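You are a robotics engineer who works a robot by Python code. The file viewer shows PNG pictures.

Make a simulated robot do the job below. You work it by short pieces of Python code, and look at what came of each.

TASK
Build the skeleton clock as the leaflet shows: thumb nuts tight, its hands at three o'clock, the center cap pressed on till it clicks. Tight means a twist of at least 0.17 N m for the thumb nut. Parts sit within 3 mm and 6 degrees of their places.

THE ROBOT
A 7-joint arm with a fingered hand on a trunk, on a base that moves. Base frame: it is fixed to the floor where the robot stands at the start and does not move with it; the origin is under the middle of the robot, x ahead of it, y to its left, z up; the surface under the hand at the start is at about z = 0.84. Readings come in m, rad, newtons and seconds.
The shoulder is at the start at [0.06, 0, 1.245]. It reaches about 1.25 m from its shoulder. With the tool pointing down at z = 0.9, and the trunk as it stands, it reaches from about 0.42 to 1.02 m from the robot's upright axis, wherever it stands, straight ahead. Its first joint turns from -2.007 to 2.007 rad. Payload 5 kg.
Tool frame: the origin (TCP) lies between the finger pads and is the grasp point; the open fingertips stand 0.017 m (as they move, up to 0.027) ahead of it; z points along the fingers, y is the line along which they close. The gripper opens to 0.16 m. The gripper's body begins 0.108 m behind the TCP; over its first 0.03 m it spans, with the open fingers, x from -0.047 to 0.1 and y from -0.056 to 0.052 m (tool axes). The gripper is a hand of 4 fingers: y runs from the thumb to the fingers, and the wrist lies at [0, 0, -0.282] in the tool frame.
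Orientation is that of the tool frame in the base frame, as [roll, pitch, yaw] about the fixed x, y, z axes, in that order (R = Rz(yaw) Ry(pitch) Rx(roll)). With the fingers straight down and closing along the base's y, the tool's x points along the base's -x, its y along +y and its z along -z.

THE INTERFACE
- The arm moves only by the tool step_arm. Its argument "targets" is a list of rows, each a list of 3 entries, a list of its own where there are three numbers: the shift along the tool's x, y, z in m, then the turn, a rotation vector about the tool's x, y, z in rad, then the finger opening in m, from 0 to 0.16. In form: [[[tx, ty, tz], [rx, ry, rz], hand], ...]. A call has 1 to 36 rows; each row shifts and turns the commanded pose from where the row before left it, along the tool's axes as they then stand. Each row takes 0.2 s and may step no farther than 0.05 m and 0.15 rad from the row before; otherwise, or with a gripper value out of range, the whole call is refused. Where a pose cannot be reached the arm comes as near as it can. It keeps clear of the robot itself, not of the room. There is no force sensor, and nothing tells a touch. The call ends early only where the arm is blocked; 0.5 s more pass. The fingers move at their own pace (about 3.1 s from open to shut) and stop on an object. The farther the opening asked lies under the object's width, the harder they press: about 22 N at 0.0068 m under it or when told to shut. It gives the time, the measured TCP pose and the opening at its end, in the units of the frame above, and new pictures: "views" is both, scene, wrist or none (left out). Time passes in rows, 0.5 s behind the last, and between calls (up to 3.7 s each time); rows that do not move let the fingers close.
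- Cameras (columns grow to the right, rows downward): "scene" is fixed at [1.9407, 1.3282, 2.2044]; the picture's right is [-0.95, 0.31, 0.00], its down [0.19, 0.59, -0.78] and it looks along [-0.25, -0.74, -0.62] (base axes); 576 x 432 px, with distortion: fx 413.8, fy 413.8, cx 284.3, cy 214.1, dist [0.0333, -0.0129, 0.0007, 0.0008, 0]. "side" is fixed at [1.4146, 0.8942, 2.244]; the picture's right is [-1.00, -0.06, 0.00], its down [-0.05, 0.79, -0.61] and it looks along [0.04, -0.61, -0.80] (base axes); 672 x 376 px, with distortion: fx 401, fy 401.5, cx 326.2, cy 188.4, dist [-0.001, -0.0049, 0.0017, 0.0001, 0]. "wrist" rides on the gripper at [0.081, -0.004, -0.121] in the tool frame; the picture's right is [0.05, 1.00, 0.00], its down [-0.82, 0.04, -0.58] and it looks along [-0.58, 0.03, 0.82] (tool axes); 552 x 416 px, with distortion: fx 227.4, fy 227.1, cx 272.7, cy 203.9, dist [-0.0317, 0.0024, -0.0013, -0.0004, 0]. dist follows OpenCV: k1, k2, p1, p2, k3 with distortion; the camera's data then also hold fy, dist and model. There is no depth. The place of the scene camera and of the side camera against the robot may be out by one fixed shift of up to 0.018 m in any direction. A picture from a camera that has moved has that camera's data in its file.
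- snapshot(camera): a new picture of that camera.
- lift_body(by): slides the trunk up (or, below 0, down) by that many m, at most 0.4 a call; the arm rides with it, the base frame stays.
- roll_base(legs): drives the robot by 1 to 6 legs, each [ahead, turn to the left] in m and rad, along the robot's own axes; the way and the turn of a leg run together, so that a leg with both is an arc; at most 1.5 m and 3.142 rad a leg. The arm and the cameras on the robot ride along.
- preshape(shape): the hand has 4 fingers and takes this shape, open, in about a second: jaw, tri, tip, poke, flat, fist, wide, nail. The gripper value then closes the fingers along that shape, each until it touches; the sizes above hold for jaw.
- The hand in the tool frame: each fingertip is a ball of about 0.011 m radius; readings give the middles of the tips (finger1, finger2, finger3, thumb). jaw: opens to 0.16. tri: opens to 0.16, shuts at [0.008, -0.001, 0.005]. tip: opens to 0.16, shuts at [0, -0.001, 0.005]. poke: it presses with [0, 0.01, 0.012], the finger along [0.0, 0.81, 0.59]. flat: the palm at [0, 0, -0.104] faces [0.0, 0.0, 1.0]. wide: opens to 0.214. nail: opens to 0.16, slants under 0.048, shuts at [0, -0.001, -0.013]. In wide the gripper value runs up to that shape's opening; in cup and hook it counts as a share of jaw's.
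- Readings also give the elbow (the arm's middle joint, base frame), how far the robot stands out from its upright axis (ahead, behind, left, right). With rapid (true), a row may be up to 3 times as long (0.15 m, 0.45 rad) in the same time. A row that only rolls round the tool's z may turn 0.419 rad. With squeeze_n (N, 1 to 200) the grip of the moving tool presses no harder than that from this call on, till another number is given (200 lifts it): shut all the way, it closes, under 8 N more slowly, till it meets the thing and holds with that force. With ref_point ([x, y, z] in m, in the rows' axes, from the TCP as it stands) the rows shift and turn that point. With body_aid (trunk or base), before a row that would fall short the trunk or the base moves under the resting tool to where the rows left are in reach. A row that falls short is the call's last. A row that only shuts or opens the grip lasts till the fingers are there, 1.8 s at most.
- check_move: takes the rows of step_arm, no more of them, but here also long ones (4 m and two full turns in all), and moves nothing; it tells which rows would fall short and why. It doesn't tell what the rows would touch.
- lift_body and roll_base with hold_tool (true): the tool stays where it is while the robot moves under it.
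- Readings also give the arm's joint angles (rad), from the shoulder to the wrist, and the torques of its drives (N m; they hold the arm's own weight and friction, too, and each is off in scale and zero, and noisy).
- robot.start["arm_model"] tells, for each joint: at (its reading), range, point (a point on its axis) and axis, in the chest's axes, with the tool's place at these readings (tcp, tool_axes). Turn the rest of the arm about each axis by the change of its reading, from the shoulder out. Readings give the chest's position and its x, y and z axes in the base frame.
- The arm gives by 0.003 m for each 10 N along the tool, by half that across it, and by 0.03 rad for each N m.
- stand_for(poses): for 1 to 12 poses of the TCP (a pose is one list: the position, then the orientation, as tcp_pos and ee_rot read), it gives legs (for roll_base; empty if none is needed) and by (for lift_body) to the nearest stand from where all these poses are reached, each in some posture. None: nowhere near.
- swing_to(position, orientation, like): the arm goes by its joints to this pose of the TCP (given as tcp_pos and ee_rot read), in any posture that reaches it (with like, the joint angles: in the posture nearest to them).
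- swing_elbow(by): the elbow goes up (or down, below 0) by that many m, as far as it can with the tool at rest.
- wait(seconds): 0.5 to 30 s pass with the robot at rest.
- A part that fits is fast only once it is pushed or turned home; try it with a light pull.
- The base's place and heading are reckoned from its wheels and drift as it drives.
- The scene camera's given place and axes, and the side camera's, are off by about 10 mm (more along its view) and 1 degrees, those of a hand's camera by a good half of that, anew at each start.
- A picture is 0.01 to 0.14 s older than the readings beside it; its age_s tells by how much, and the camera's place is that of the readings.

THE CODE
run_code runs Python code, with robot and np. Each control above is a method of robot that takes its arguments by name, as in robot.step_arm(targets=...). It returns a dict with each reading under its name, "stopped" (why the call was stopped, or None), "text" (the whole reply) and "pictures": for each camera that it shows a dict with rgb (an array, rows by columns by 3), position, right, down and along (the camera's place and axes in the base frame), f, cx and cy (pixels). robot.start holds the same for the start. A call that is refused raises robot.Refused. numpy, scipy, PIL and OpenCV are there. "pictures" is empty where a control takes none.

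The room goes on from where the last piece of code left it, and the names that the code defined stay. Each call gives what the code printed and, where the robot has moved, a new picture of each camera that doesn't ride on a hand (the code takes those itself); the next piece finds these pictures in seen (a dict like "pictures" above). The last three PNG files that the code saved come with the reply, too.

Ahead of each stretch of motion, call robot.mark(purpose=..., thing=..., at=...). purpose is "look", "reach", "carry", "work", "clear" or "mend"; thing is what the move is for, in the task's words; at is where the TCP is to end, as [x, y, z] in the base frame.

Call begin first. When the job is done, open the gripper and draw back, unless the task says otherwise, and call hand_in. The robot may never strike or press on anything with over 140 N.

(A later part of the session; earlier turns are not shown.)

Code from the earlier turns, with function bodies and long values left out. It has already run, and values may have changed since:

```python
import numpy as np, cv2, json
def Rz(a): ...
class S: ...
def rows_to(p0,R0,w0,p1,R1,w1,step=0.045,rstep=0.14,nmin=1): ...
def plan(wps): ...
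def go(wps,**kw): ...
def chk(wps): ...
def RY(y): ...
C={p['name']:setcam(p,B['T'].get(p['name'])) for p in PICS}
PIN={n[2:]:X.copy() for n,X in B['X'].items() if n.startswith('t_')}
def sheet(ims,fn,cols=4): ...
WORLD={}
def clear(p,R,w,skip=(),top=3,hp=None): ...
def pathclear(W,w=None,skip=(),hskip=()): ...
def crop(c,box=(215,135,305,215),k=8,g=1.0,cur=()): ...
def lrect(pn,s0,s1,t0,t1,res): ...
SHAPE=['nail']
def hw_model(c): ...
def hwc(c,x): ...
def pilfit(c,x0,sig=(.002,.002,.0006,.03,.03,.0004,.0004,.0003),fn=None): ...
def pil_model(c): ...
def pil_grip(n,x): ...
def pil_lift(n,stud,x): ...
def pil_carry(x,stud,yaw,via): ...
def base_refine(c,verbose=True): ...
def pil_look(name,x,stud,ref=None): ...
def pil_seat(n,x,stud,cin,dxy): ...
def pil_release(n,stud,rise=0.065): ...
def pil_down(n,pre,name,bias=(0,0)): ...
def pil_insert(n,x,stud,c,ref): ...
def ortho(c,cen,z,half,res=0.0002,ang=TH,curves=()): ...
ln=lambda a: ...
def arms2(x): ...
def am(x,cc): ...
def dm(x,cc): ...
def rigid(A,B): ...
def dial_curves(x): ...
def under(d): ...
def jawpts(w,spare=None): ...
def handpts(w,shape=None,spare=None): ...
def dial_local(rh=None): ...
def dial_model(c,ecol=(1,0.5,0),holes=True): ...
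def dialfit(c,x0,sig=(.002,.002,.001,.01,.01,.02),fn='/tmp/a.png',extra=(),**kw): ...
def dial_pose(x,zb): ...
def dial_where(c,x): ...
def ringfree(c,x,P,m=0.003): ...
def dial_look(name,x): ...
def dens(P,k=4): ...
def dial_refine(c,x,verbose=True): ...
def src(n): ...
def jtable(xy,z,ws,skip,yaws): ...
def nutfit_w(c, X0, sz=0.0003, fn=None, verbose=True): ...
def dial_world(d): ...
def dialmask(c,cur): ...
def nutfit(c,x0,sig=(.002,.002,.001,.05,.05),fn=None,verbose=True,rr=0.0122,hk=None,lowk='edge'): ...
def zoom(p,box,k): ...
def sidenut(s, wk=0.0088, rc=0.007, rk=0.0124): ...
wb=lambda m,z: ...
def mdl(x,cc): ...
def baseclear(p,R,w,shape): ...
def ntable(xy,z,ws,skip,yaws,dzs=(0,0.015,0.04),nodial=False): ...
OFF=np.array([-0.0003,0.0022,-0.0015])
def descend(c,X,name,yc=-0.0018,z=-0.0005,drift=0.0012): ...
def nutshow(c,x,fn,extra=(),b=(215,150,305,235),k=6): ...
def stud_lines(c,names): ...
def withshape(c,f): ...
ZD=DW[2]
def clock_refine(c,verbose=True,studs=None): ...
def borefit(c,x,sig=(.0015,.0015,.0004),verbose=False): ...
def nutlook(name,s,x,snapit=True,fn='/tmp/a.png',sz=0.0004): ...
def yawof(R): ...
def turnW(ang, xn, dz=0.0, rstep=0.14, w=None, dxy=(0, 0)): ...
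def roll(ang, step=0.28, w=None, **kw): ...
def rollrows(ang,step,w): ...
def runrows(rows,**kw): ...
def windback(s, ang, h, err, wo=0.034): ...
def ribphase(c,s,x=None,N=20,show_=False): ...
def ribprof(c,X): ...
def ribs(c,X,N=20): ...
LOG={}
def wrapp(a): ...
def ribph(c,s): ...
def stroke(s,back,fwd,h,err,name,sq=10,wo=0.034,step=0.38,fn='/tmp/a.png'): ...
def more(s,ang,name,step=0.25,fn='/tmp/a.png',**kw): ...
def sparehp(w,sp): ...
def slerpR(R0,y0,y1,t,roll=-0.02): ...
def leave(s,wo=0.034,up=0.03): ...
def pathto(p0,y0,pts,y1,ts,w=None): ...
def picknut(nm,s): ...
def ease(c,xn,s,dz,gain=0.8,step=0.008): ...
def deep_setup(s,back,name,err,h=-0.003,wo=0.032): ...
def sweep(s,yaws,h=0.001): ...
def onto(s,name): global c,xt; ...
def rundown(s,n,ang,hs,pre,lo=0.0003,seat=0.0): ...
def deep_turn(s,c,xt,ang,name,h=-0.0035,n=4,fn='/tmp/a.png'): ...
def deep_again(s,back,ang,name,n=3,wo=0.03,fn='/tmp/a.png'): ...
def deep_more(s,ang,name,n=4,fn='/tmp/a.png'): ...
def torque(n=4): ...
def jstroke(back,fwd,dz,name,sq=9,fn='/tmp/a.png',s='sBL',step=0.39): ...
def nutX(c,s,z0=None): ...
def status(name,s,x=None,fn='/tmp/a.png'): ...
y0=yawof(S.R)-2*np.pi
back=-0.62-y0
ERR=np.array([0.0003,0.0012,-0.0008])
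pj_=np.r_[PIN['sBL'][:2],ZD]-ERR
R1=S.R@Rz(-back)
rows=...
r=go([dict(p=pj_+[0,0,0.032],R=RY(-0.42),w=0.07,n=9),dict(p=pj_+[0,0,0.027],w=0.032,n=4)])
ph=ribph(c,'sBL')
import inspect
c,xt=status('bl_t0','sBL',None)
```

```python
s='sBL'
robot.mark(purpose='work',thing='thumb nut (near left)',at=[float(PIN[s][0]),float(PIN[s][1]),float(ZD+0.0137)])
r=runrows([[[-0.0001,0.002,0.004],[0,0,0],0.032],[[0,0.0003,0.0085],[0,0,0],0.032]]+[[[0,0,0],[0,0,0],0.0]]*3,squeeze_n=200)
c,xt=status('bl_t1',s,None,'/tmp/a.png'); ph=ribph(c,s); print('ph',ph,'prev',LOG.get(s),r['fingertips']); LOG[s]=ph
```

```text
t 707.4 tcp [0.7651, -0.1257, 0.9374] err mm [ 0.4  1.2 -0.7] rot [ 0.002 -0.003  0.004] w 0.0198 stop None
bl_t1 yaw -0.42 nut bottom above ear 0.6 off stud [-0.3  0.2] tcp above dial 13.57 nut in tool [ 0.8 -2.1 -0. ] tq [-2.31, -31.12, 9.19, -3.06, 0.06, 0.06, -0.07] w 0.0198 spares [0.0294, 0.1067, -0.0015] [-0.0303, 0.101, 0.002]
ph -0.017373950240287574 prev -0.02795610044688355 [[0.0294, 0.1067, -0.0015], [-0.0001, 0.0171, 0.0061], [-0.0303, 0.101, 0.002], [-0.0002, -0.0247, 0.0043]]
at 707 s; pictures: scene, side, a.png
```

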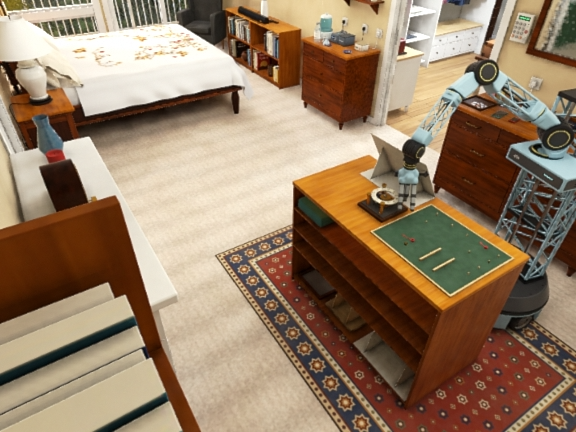

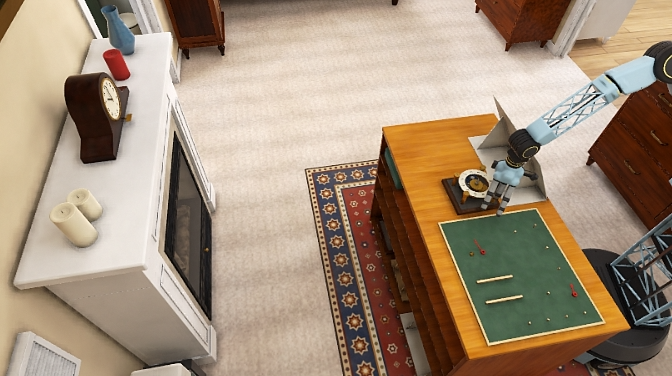

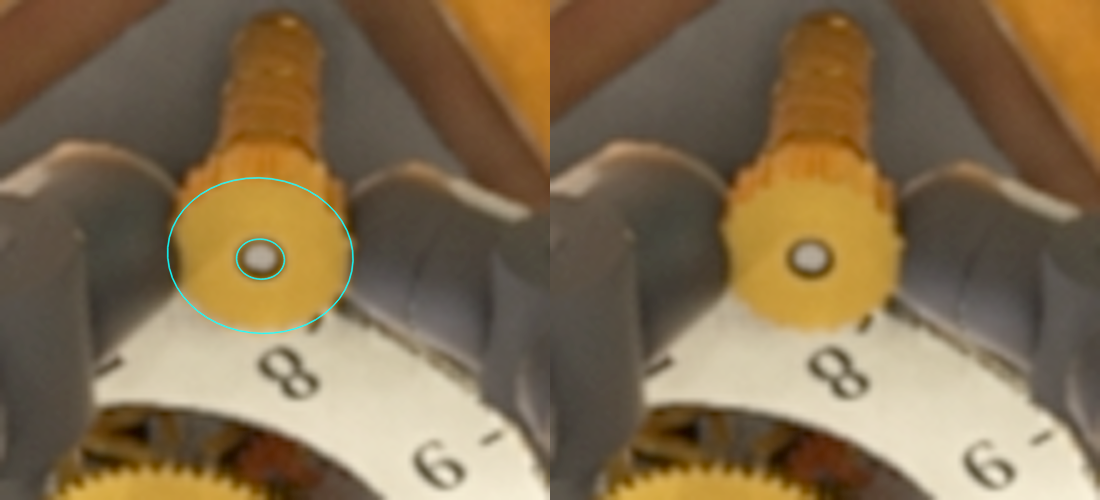

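```python
def deep_more2(s,ang,name,n=4,fn='/tmp/a.png'):
    r=runrows(rollrows(ang,0.045,0.0))
    c,xt=status(name,s,None,fn); ph=ribph(c,s); print('slip',round(wrapp(ph-LOG[s]),3),r['fingertips']); LOG[s]=ph
    return torque(n)
deep_more2('sBL',0.2,'bl_t2',3)
```

```text
t 708.9 tcp [0.7648, -0.126, 0.9377] err mm [ 0.1  0.9 -0.4] rot [ 0.004 -0.002  0.005] w 0.0198 stop None
bl_t2 yaw -0.61 nut bottom above ear 0.63 off stud [-0.2  0.1] tcp above dial 14.14 nut in tool [ 0.1 -1.7  0.5] tq [-1.5, -31.58, 8.46, -4.18, -0.15, 0.01, 0.08] w 0.0198 spares [0.0299, 0.0939, 0.0047] [-0.0297, 0.0932, 0.0051]
slip -0.144 [[0.0299, 0.0939, 0.0047], [-0.0001, 0.0171, 0.0061], [-0.0297, 0.0932, 0.0051], [-0.0002, -0.0247, 0.0043]]
raw twist 0.207 [0.15, 0.23, 0.24] w 0.0195
at 710 s; pictures: scene, side, a.png
```

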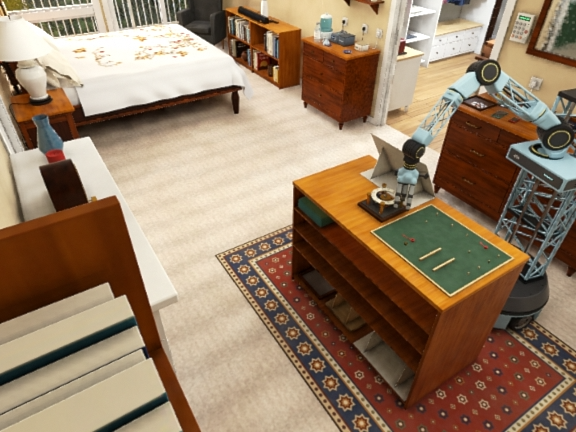

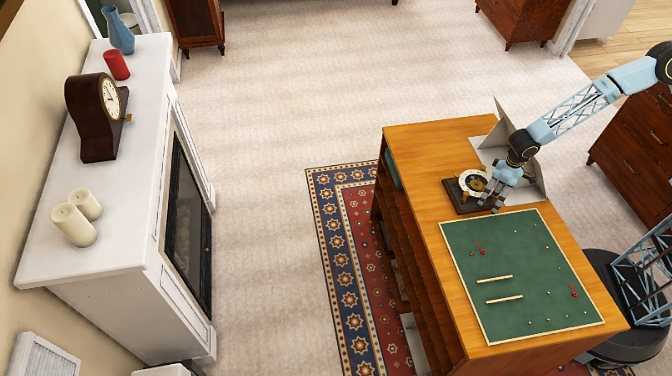

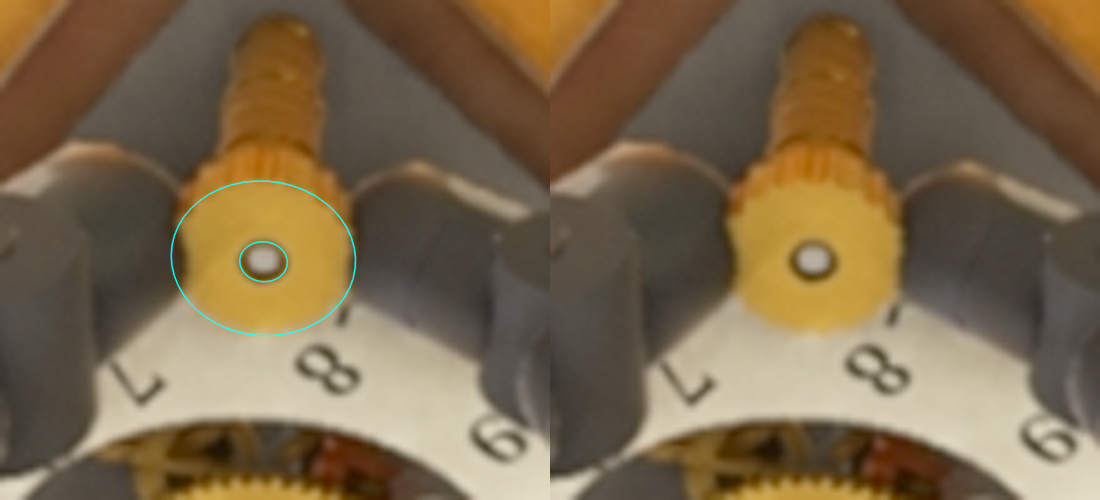

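```python
deep_more2('sBL',0.22,'bl_t3',4)
```

```text
t 712.0 tcp [0.765, -0.1261, 0.9375] err mm [ 0.3  0.8 -0.6] rot [ 0.002 -0.002  0.012] w 0.0195 stop None
bl_t3 yaw -0.83 nut bottom above ear 0.55 off stud [-0.3  0.2] tcp above dial 13.81 nut in tool [-0.  -1.9  0.3] tq [-1.33, -31.2, 5.87, -3.96, -0.13, -0.01, 0.34] w 0.0195 spares [0.0299, 0.0939, 0.0047] [-0.0297, 0.0932, 0.0051]
slip 0.051 [[0.0299, 0.0939, 0.0047], [-0.0001, 0.0171, 0.0061], [-0.0297, 0.0932, 0.0051], [-0.0002, -0.0247, 0.0043]]
raw twist 0.242 [0.18, 0.29, 0.23, 0.27] w 0.0195
at 714 s; pictures: scene, side, a.png
```

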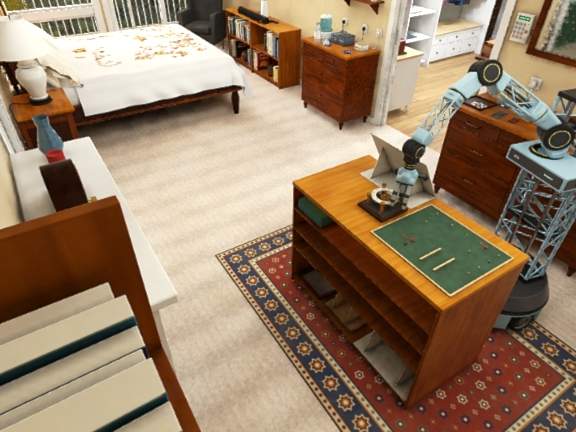

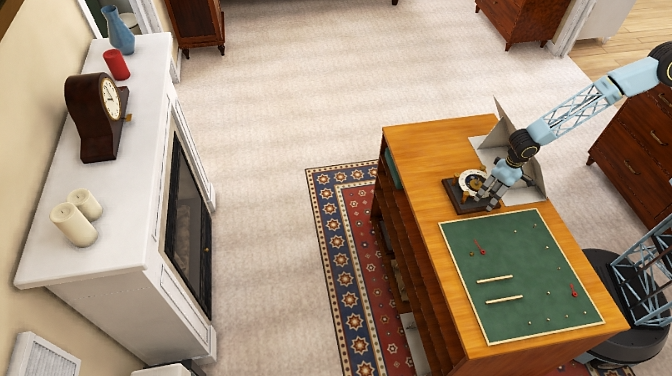

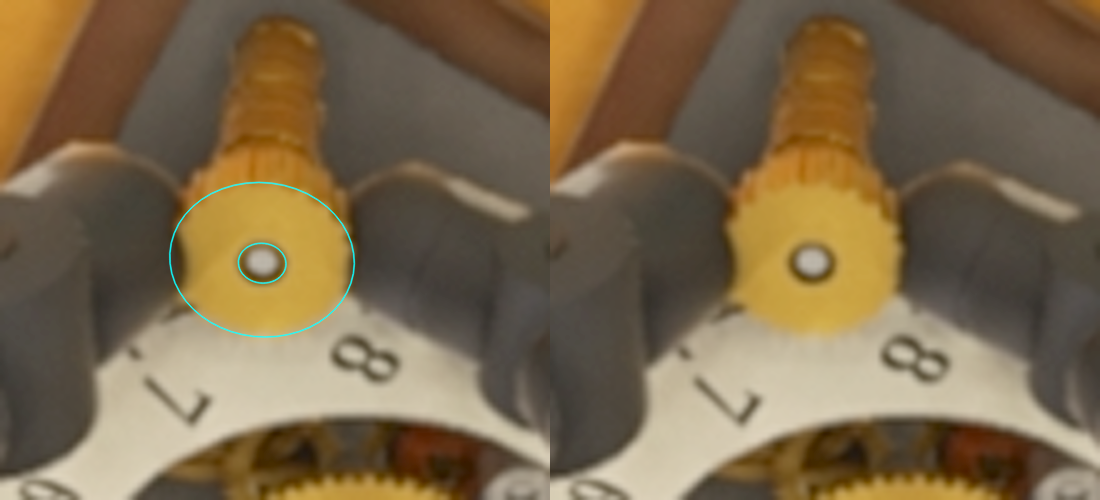

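```python
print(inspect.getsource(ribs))
ims=[crop(V[n] if 'V' in globals() and n in V else None,(205,140,315,240),5,1.6) for n in []]
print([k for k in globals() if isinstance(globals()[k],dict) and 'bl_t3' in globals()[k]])
```

```text
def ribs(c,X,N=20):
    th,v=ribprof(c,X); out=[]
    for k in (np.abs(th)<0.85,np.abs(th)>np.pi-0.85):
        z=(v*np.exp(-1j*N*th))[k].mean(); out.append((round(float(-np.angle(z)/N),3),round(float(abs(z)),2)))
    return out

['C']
at 714 s; pictures: none, as the robot has not moved
```

```python
sheet([crop(C[n],(225,160,295,220),7,1.8) for n in ('bl_t1','bl_t2','bl_t3')],'/tmp/a.png',3)
for n in ('bl_t0','bl_t1','bl_t2','bl_t3'): print(n,ribs(C[n],nutX(C[n],'sBL')))
```

```text
bl_t0 [(-0.035, 3.32), (-0.022, 3.29)]
bl_t1 [(-0.018, 4.37), (-0.016, 2.95)]
bl_t2 [(0.139, 2.21), (0.157, 4.07)]
bl_t3 [(-0.123, 1.42), (-0.109, 5.17)]
at 714 s; pictures: a.png
```

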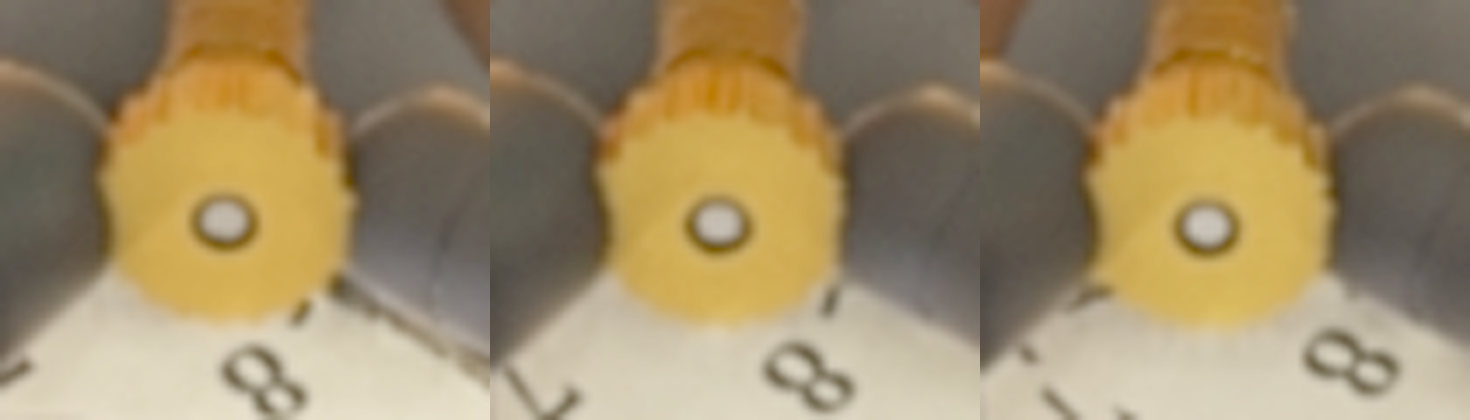

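```python
def deep_again2(s,back,ang,name,n=3,wo=0.03,fn='/tmp/a.png'):
    rows=[[[0,0,0],[0,0,0],wo]]+rollrows(-back,0.25,wo)+[[[0,0,0],[0,0,0],0.0]]*2+rollrows(ang,0.06,0.0)
    r=runrows(rows,squeeze_n=200)
    c,xt=status(name,s,None,fn); ph=ribph(c,s); print('slip',round(wrapp(ph-(LOG[s]-back)),3),r['fingertips']); LOG[s]=ph
    return torque(n)
deep_again2('sBL',0.42,0.42,'bl_t4',4)
```

```text
t 718.5 tcp [0.7656, -0.126, 0.9372] err mm [ 0.9  0.9 -0.9] rot [ 0.003 -0.001  0.01 ] w 0.0215 stop None
bl_t4 yaw -0.83 nut bottom above ear 0.64 off stud [-0.2  0.2] tcp above dial 14.28 nut in tool [-0.1 -1.4  0.6] tq [-3.85, -31.11, 8.21, -4.47, 0.09, 0.06, 0.24] w 0.0215 spares [0.0302, 0.0974, 0.0038] [-0.0298, 0.0947, 0.0042]
slip 0.094 [[0.0302, 0.0974, 0.0038], [-0.0001, 0.0183, 0.0052], [-0.0298, 0.0947, 0.0042], [-0.0002, -0.0228, 0.0034]]
raw twist 0.275 [0.21, 0.32, 0.27, 0.3] w 0.0215
at 721 s; pictures: scene, side, a.png
```

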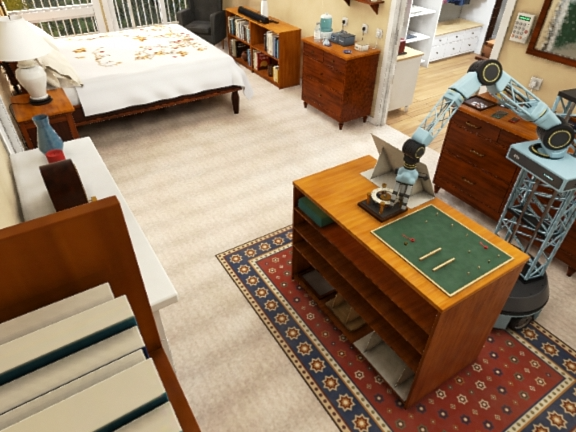

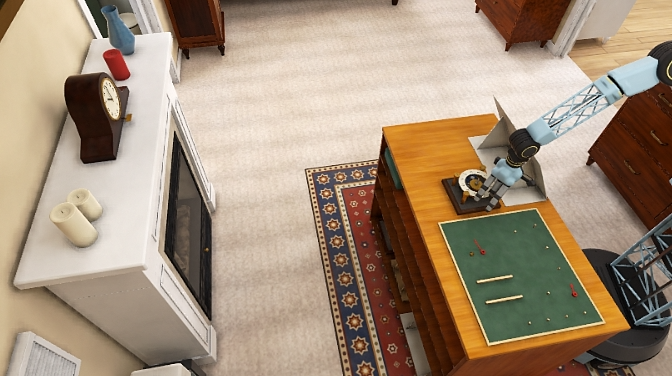

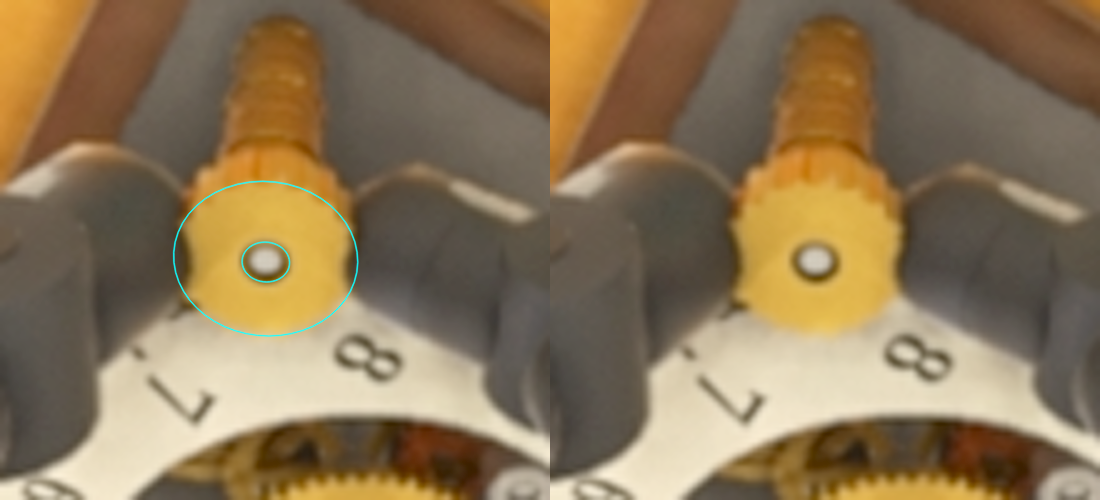

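```python
def tipsweep(s,yaws,h=0.0137):
    out=[]; sk=['pin_'+s,'pil_'+s,'snut_'+s]
    for yw in yaws:
        ms=[];md=[]
        for w_ in (0.021,0.032):
            for sp in (0.094,0.11,0.125):
                p=np.r_[PIN[s][:2],ZD+h]
                ms+=clear(p,RY(yw),0,skip=['dial']+sk,top=1,hp=handpts(w_,spare=sp))+clear(p,RY(yw),0,skip=sk,top=1,hp=sparehp(w_,sp))
                md+=clear(p,RY(yw),0,skip=[n for n in WORLD if n!='dial'],top=1,hp=handpts(w_,spare=sp))
        m=min(ms); out.append(f'{yw:.2f}:{m[0]:.0f}({m[1]},{m[2]}) d{min(md)[0]:.0f}')
    print('\n'.join(out))
WORLD['snut_sBL']=[(PIN['sBL'][0],PIN['sBL'][1],0.0125,ZD,ZD+0.0135)]
tipsweep('sTR',np.arange(0.1,-0.85,-0.1)); print(); tipsweep('sTR',np.arange(-3.1,-3.9,-0.1))
print(list(WORLD))
```

```text
0.10:-8(snut_sTL,f10) d-4
0.00:-15(snut_sTL,f10) d-2
-0.10:-15(snut_sTL,f10) d-2
-0.20:-10(snut_sTL,f10) d-1
-0.30:-0(snut_sTL,f10) d3
-0.40:9(snut_sTL,f10) d3
-0.50:19(snut_sTL,f10) d3
-0.60:26(anchor,th0) d1
-0.70:24(blue,tnail) d-1
-0.80:22(blue,tnail) d-4

-3.10:21(anchor,tnail) d-3
-3.20:23(anchor,tnail) d-0
-3.30:24(anchor,th0) d2
-3.40:26(anchor,th0) d3
-3.50:25(dial,f30) d3
-3.60:18(dial,f30) d3
-3.70:10(dial,f30) d2
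-3.80:3(dial,f30) d0
['pin_anchor', 'pin_barrel', 'pin_ctr', 'pin_esc', 'pin_minute', 'pin_sBL', 'pin_sBR', 'pin_sTL', 'pin_sTR', 'pin_third', 'hhand', 'mhand', 'cap', 'barrel', 'centre', 'copper', 'peg_esc', 'esc', 'peg_anchor', 'anchor', 'cannon', 'blue', 'mptr', 'hourw', 'peg_pil4', 'pil_sTR', 'peg_pil3', 'pil_sBL', 'peg_pil2', 'pil_sTL', 'peg_pil1', 'pil_sBR', 'sticks', 'dial', 'peg_copper', 'peg_blue', 'peg_centre', 'hptr', 'snut_sTL', 'strut2', 'snut_sBR', 'snut_sTR', 'snut_sBL']
at 721 s; pictures: none, as the robot has not moved
```

```python
def pathto0(y0,pts,y1,ts,w=None):
    W=[]
    for p,t in zip(pts,ts):
        d=dict(p=np.array(p,float),R=RY(y0+(y1-y0)*t))
        if w is not None: d['w']=w
        W.append(d)
    return W
y0=yawof(S.R); A=S.p.copy(); B=np.r_[PIN['sTR'][:2],ZD+0.032]-OFF*[1,1,1]*0
print(OFF, S.p-np.r_[PIN['sBL'][:2],ZD+0.0137])
def arc(A,B,top,n):
    ts=np.linspace(0,1,n+1)[1:]; P=[]
    for t in ts:
        u=0.5-0.5*np.cos(np.pi*t); p=A*(1-u)+B*u; p[2]+= (top-(A[2]+B[2])/2)*np.sin(np.pi*t)**0.8 if t<1 else 0; P.append(p)
    return P,ts
A1=A+[0,0,0.03]
P,ts=arc(A1,B,1.005,18)
W=[dict(w=0.032),dict(p=A+[0,0,0.008]),dict(p=A1,step=0.025)]+pathto0(y0,P,-3.27,np.minimum(ts*18/17,1))
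for d in W[3:]: d['rstep']=0.149
print(pathclear(W,skip=['snut_sBL','pin_sBL','pil_sBL']))
print(len(plan(W)[0])); chk(W)
```

```text
[-0.0003  0.0022 -0.0015] [0.0007 0.0009 0.0016]
[ 0.765 -0.127  0.938] (3.3, 'dial', 'f20') 
[ 0.765 -0.127  0.946] (5.4, 'dial', 'fnail') 
[ 0.765 -0.127  0.968] (16.4, 'dial', 'fnail') 
[ 0.766 -0.127  0.979] (30.8, 'dial', 'fnail') 
[ 0.769 -0.129  0.986] (34.7, 'snut_sTL', 'f30') 
[ 0.775 -0.132  0.992] (40.2, 'snut_sTL', 'f30') 
[ 0.783 -0.137  0.997] (47.8, 'snut_sTL', 'f30') 
[ 0.792 -0.142  1.001] (43.2, 'pin_ctr', 'fnail') 
[ 0.803 -0.148  1.004] (37.0, 'pin_ctr', 'fnail') 
[ 0.815 -0.154  1.005] (33.9, 'pin_ctr', 'fnail') 
[ 0.828 -0.161  1.006] (33.6, 'pin_ctr', 'fnail') 
[ 0.841 -0.168  1.005] (36.3, 'pin_ctr', 'fnail') 
[ 0.854 -0.175  1.003] (35.1, 'pin_ctr', 'tnail') 
[ 0.867 -0.182  1.001] (32.2, 'pin_ctr', 'tnail') 
[ 0.879 -0.189  0.997] (32.4, 'pin_ctr', 'tnail') 
[ 0.89  -0.195  0.992] (36.0, 'snut_sTR', 'fnail') 
[ 0.899 -0.2    0.987] (30.9, 'snut_sTR', 'fnail') 
[ 0.907 -0.204  0.981] (25.7, 'snut_sTR', 'fnail') 
[ 0.912 -0.207  0.974] (20.5, 'snut_sTR', 'fnail') 
[ 0.916 -0.209  0.966] (14.9, 'snut_sTR', 'fnail') 
[ 0.917 -0.21   0.955] (7.8, 'snut_sTR', 'f20') 
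3.3
21
every row is in reach
fingertips at the last pose, as now bent (base frame): [[0.935, -0.309, 0.949], [0.916, -0.226, 0.948], [0.876, -0.298, 0.948], [0.921, -0.185, 0.95]]
at 721 s; pictures: scene, side
```

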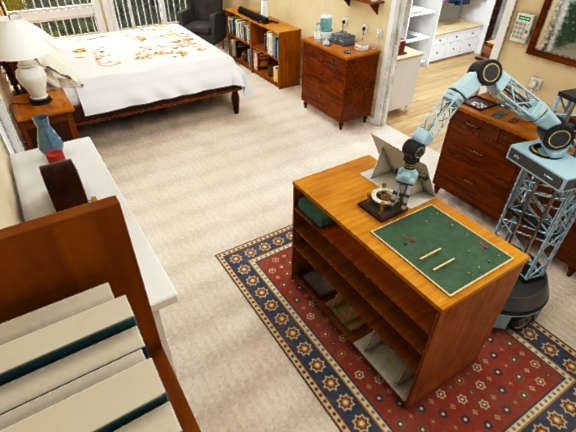

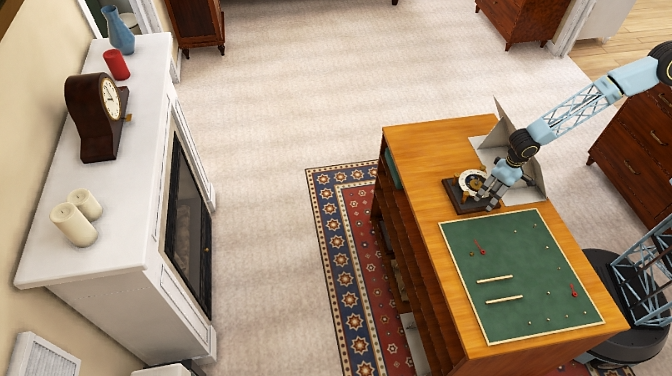

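```python
robot.mark(purpose='clear',thing='thumb nut (near left)',at=[float(v) for v in A1])
go(W[:3])
robot.mark(purpose='reach',thing='thumb nut (far right)',at=[float(v) for v in B])
go(W[3:])
c,xt=status('tr_t0','sTR',None); LOG['sTR']=ribph(c,'sTR'); print(S.last['fingertips'])
```

```text
t 722.5 tcp [0.7648, -0.1247, 0.968] err mm [ 0.1  2.2 -0.1] rot [ 0.004 -0.001  0.003] w 0.0311 stop None
t 726.8 tcp [0.9174, -0.2081, 0.9534] err mm [ 0.4  1.5 -1.4] rot [-0.001  0.     0.006] w 0.0301 stop None
tr_t0 yaw 3.02 nut bottom above ear 0.61 off stud [ 0.6 -0.2] tcp above dial 30.43 nut in tool [-0.3  2.1 16.8] tq [-1.87, -37.0, -1.9, -6.65, -0.35, -0.22, -0.03] w 0.0301 spares [0.0295, 0.1243, -0.0152] [-0.0298, 0.1235, -0.0147]
[[0.0295, 0.1243, -0.0152], [-0.0006, 0.0265, 0.0075], [-0.0298, 0.1235, -0.0147], [-0.0003, -0.0289, 0.0037]]
at 727 s; pictures: scene, side, a.png
```

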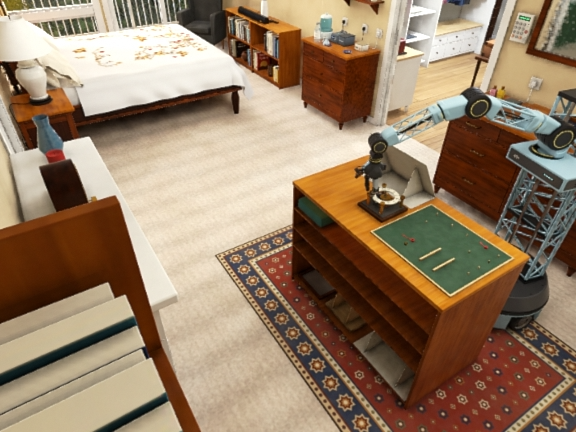

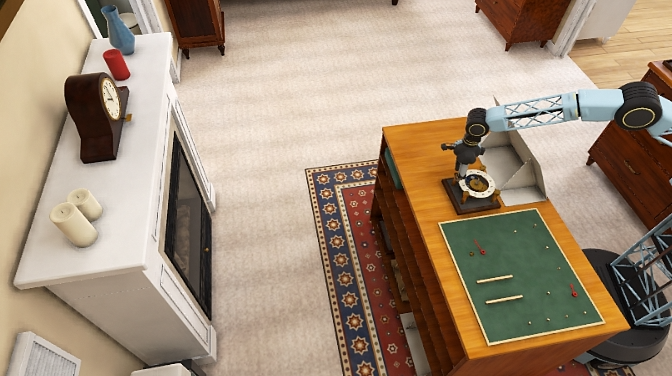

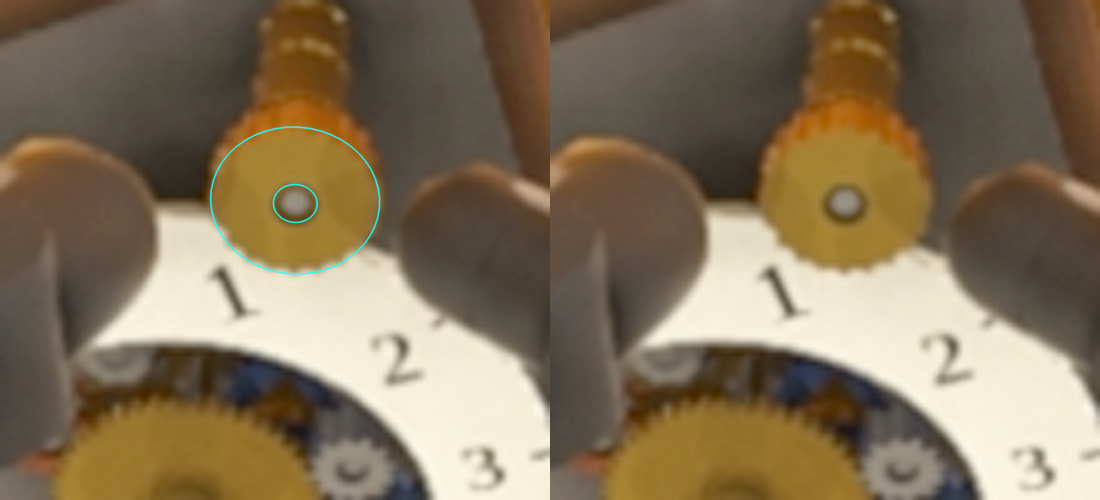

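```python
s='sTR'
robot.mark(purpose='work',thing='thumb nut (far right)',at=[float(PIN[s][0]),float(PIN[s][1]),float(ZD+0.0137)])
r=runrows([[[-0.0003,0.0022,0.007],[0,0,0],0.032],[[0,0.0003,0.0095],[0,0,0],0.032]]+[[[0,0,0],[0,0,0],0.0]]*3+rollrows(0.42,0.06,0.0),squeeze_n=200)
c,xt=status('tr_t1',s,None,'/tmp/a.png'); ph=ribph(c,s); print('slip',wrapp(ph-LOG[s]),r['fingertips']); LOG[s]=ph
torque(4)
```

```text
t 730.7 tcp [0.9173, -0.2124, 0.9354] err mm [ 1.  -0.3 -2.9] rot [0.    0.006 0.005] w 0.0193 stop None
tr_t1 yaw 2.6 nut bottom above ear 0.58 off stud [ 0.8 -0.2] tcp above dial 12.83 nut in tool [-0.2 -0.3 -0.8] tq [-2.67, -37.32, -2.0, -6.04, 0.0, 0.53, 0.12] w 0.0193 spares [0.0308, 0.1031, 0.001] [-0.0291, 0.0955, 0.0043]
slip -0.009488587092983558 [[0.0308, 0.1031, 0.001], [0.001, 0.02, 0.0065], [-0.0291, 0.0955, 0.0043], [0.0, -0.0222, 0.0037]]
raw twist 0.045 [0.05, 0.05, 0.08, 0.0] w 0.0193
at 733 s; pictures: scene, side, a.png
```

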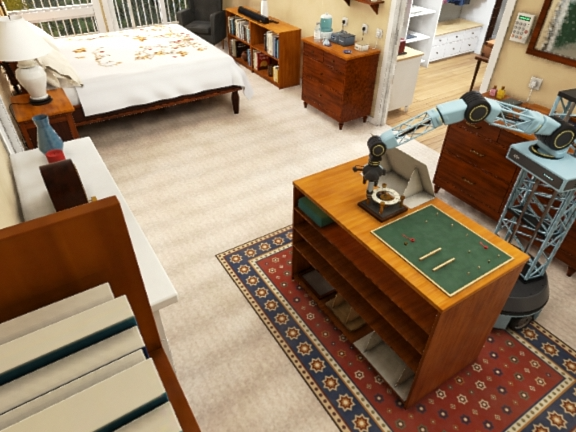

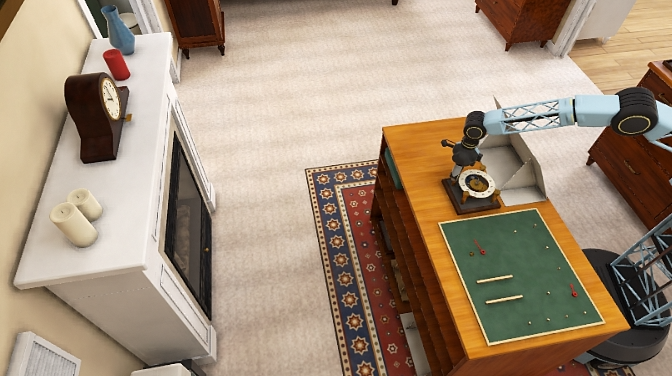

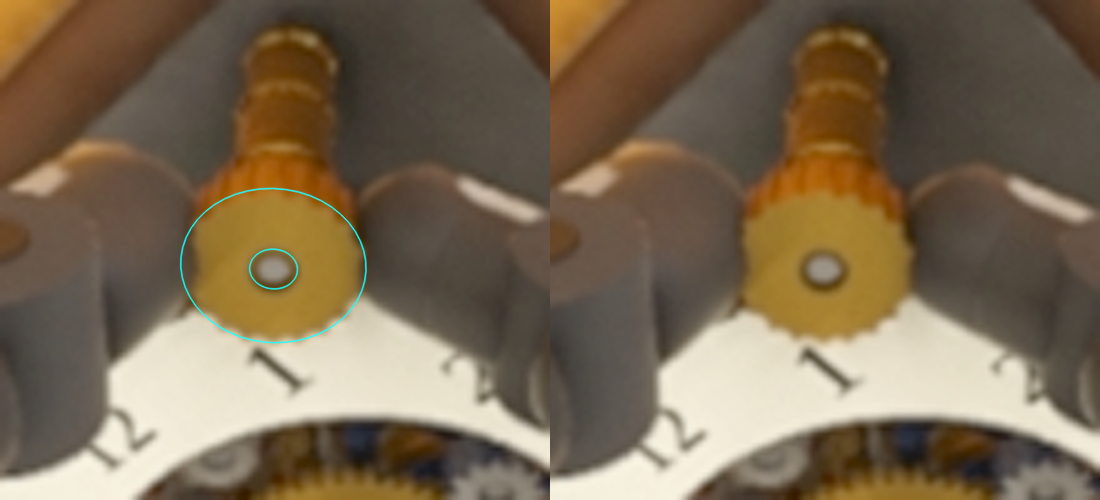

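```python
deep_again2('sTR',0.42,0.14,'tr_t2',3)
deep_more2('sTR',0.14,'tr_t3',3,'/tmp/b.png')
deep_more2('sTR',0.14,'tr_t4',3,'/tmp/c.png')
```

```text
t 736.9 tcp [0.9169, -0.2105, 0.9358] err mm [ 0.6  1.6 -2.5] rot [-0.002 -0.002  0.012] w 0.0203 stop None
tr_t2 yaw 2.89 nut bottom above ear 0.7 off stud [ 0.9 -0.2] tcp above dial 13.41 nut in tool [ 0.6 -0.  -0.3] tq [-1.14, -38.18, -3.05, -7.15, -0.42, 0.42, 0.34] w 0.0203 spares [0.0304, 0.0983, 0.0028] [-0.0297, 0.0988, 0.0027]
slip 0.128 [[0.0304, 0.0983, 0.0028], [0.0001, 0.019, 0.0052], [-0.0297, 0.0988, 0.0027], [0.0, -0.0222, 0.0037]]
raw twist 0.29 [0.3, 0.27, 0.3] w 0.0203
t 739.5 tcp [0.9167, -0.2104, 0.9356] err mm [ 0.4  1.7 -2.7] rot [-0.003  0.     0.01 ] w 0.0207 stop None
tr_t3 yaw 2.74 nut bottom above ear 0.65 off stud [ 0.8 -0.2] tcp above dial 13.17 nut in tool [ 0.8 -0.  -0.5] tq [-0.32, -36.82, -3.95, -6.18, -0.26, 0.45, 0.29] w 0.0207 spares [0.0302, 0.0944, 0.0052] [-0.0299, 0.0983, 0.0041]
slip 0.035 [[0.0302, 0.0944, 0.0052], [0.0001, 0.019, 0.0052], [-0.0299, 0.0983, 0.0041], [0.0, -0.0222, 0.0037]]
raw twist 0.363 [0.39, 0.33, 0.37] w 0.0207
t 742.0 tcp [0.917, -0.2095, 0.937] err mm [ 0.7  2.6 -1.3] rot [-0.     0.005  0.012] w 0.0208 stop None
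tr_t4 yaw 2.61 nut bottom above ear 0.6 off stud [ 0.8 -0.2] tcp above dial 13.2 nut in tool [-0.1  0.1 -0.4] tq [-0.74, -37.42, -4.46, -6.89, -0.27, 0.3, 0.4] w 0.0208 spares [0.0302, 0.0944, 0.0052] [-0.0299, 0.0983, 0.0041]
slip 0.076 [[0.0302, 0.0944, 0.0052], [0.0001, 0.019, 0.0052], [-0.0299, 0.0983, 0.0041], [0.0, -0.0222, 0.0037]]
raw twist 0.373 [0.47, 0.32, 0.33] w 0.0208
at 744 s; pictures: scene, side, a.png, b.png, c.png
```

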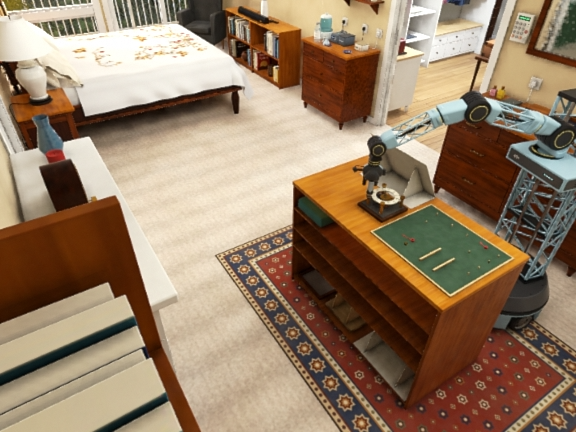

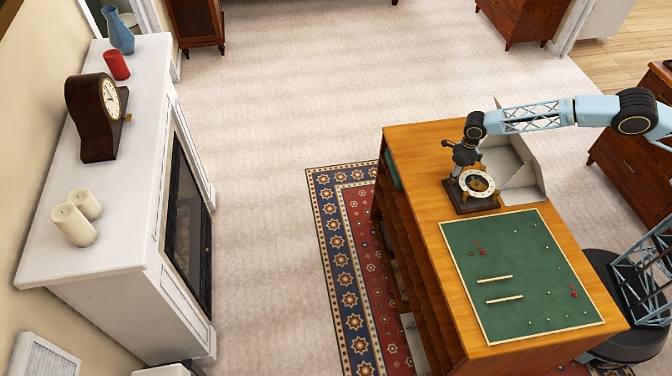

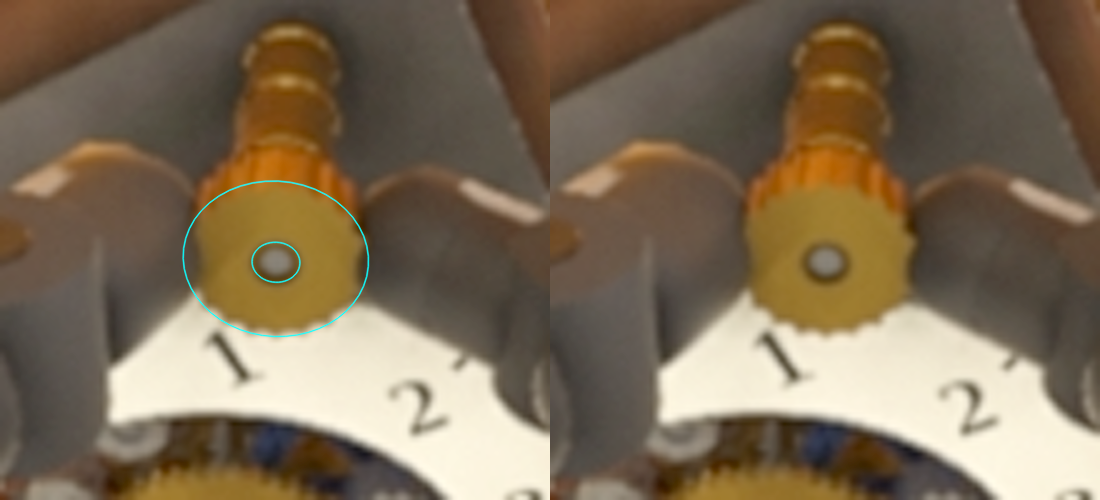

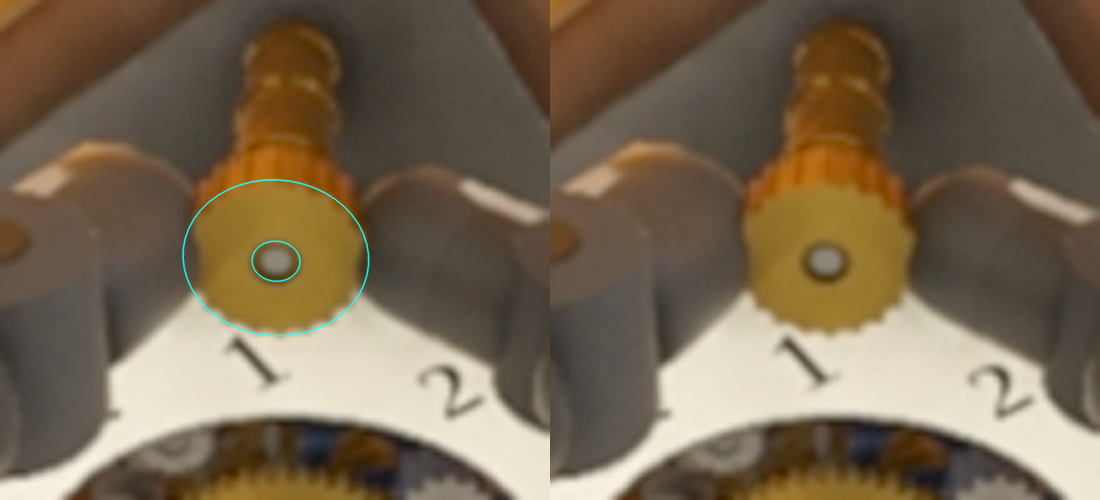

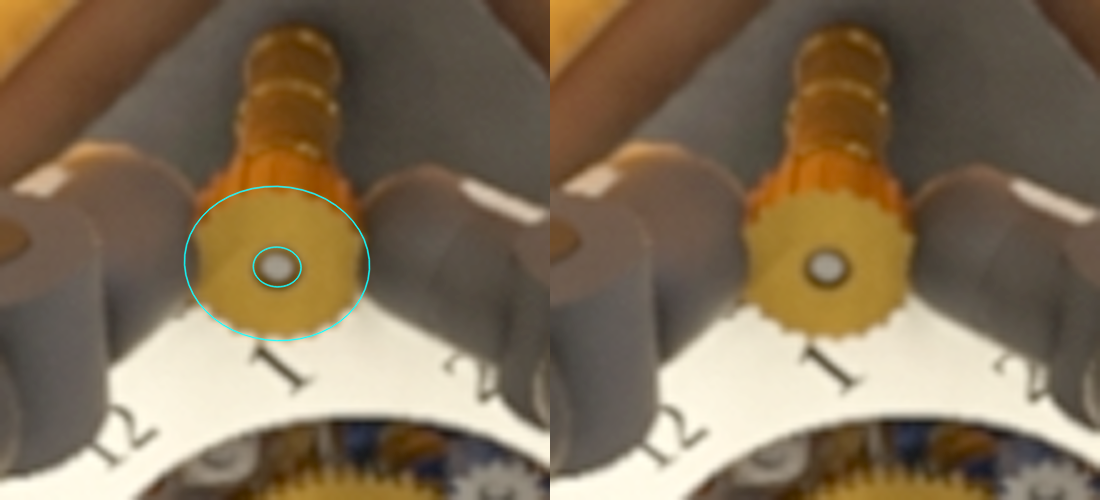

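```python
from PIL import Image
for n,fn in (('leaf2','/tmp/a.png'),('leaf3','/tmp/b.png'),('leaf4','/tmp/c.png')):
    Image.fromarray(lrect(n,-0.015,0.415,-0.02,0.3,0.0003)).save(fn)
```

```text
at 744 s; pictures: a.png, b.png, c.png
```

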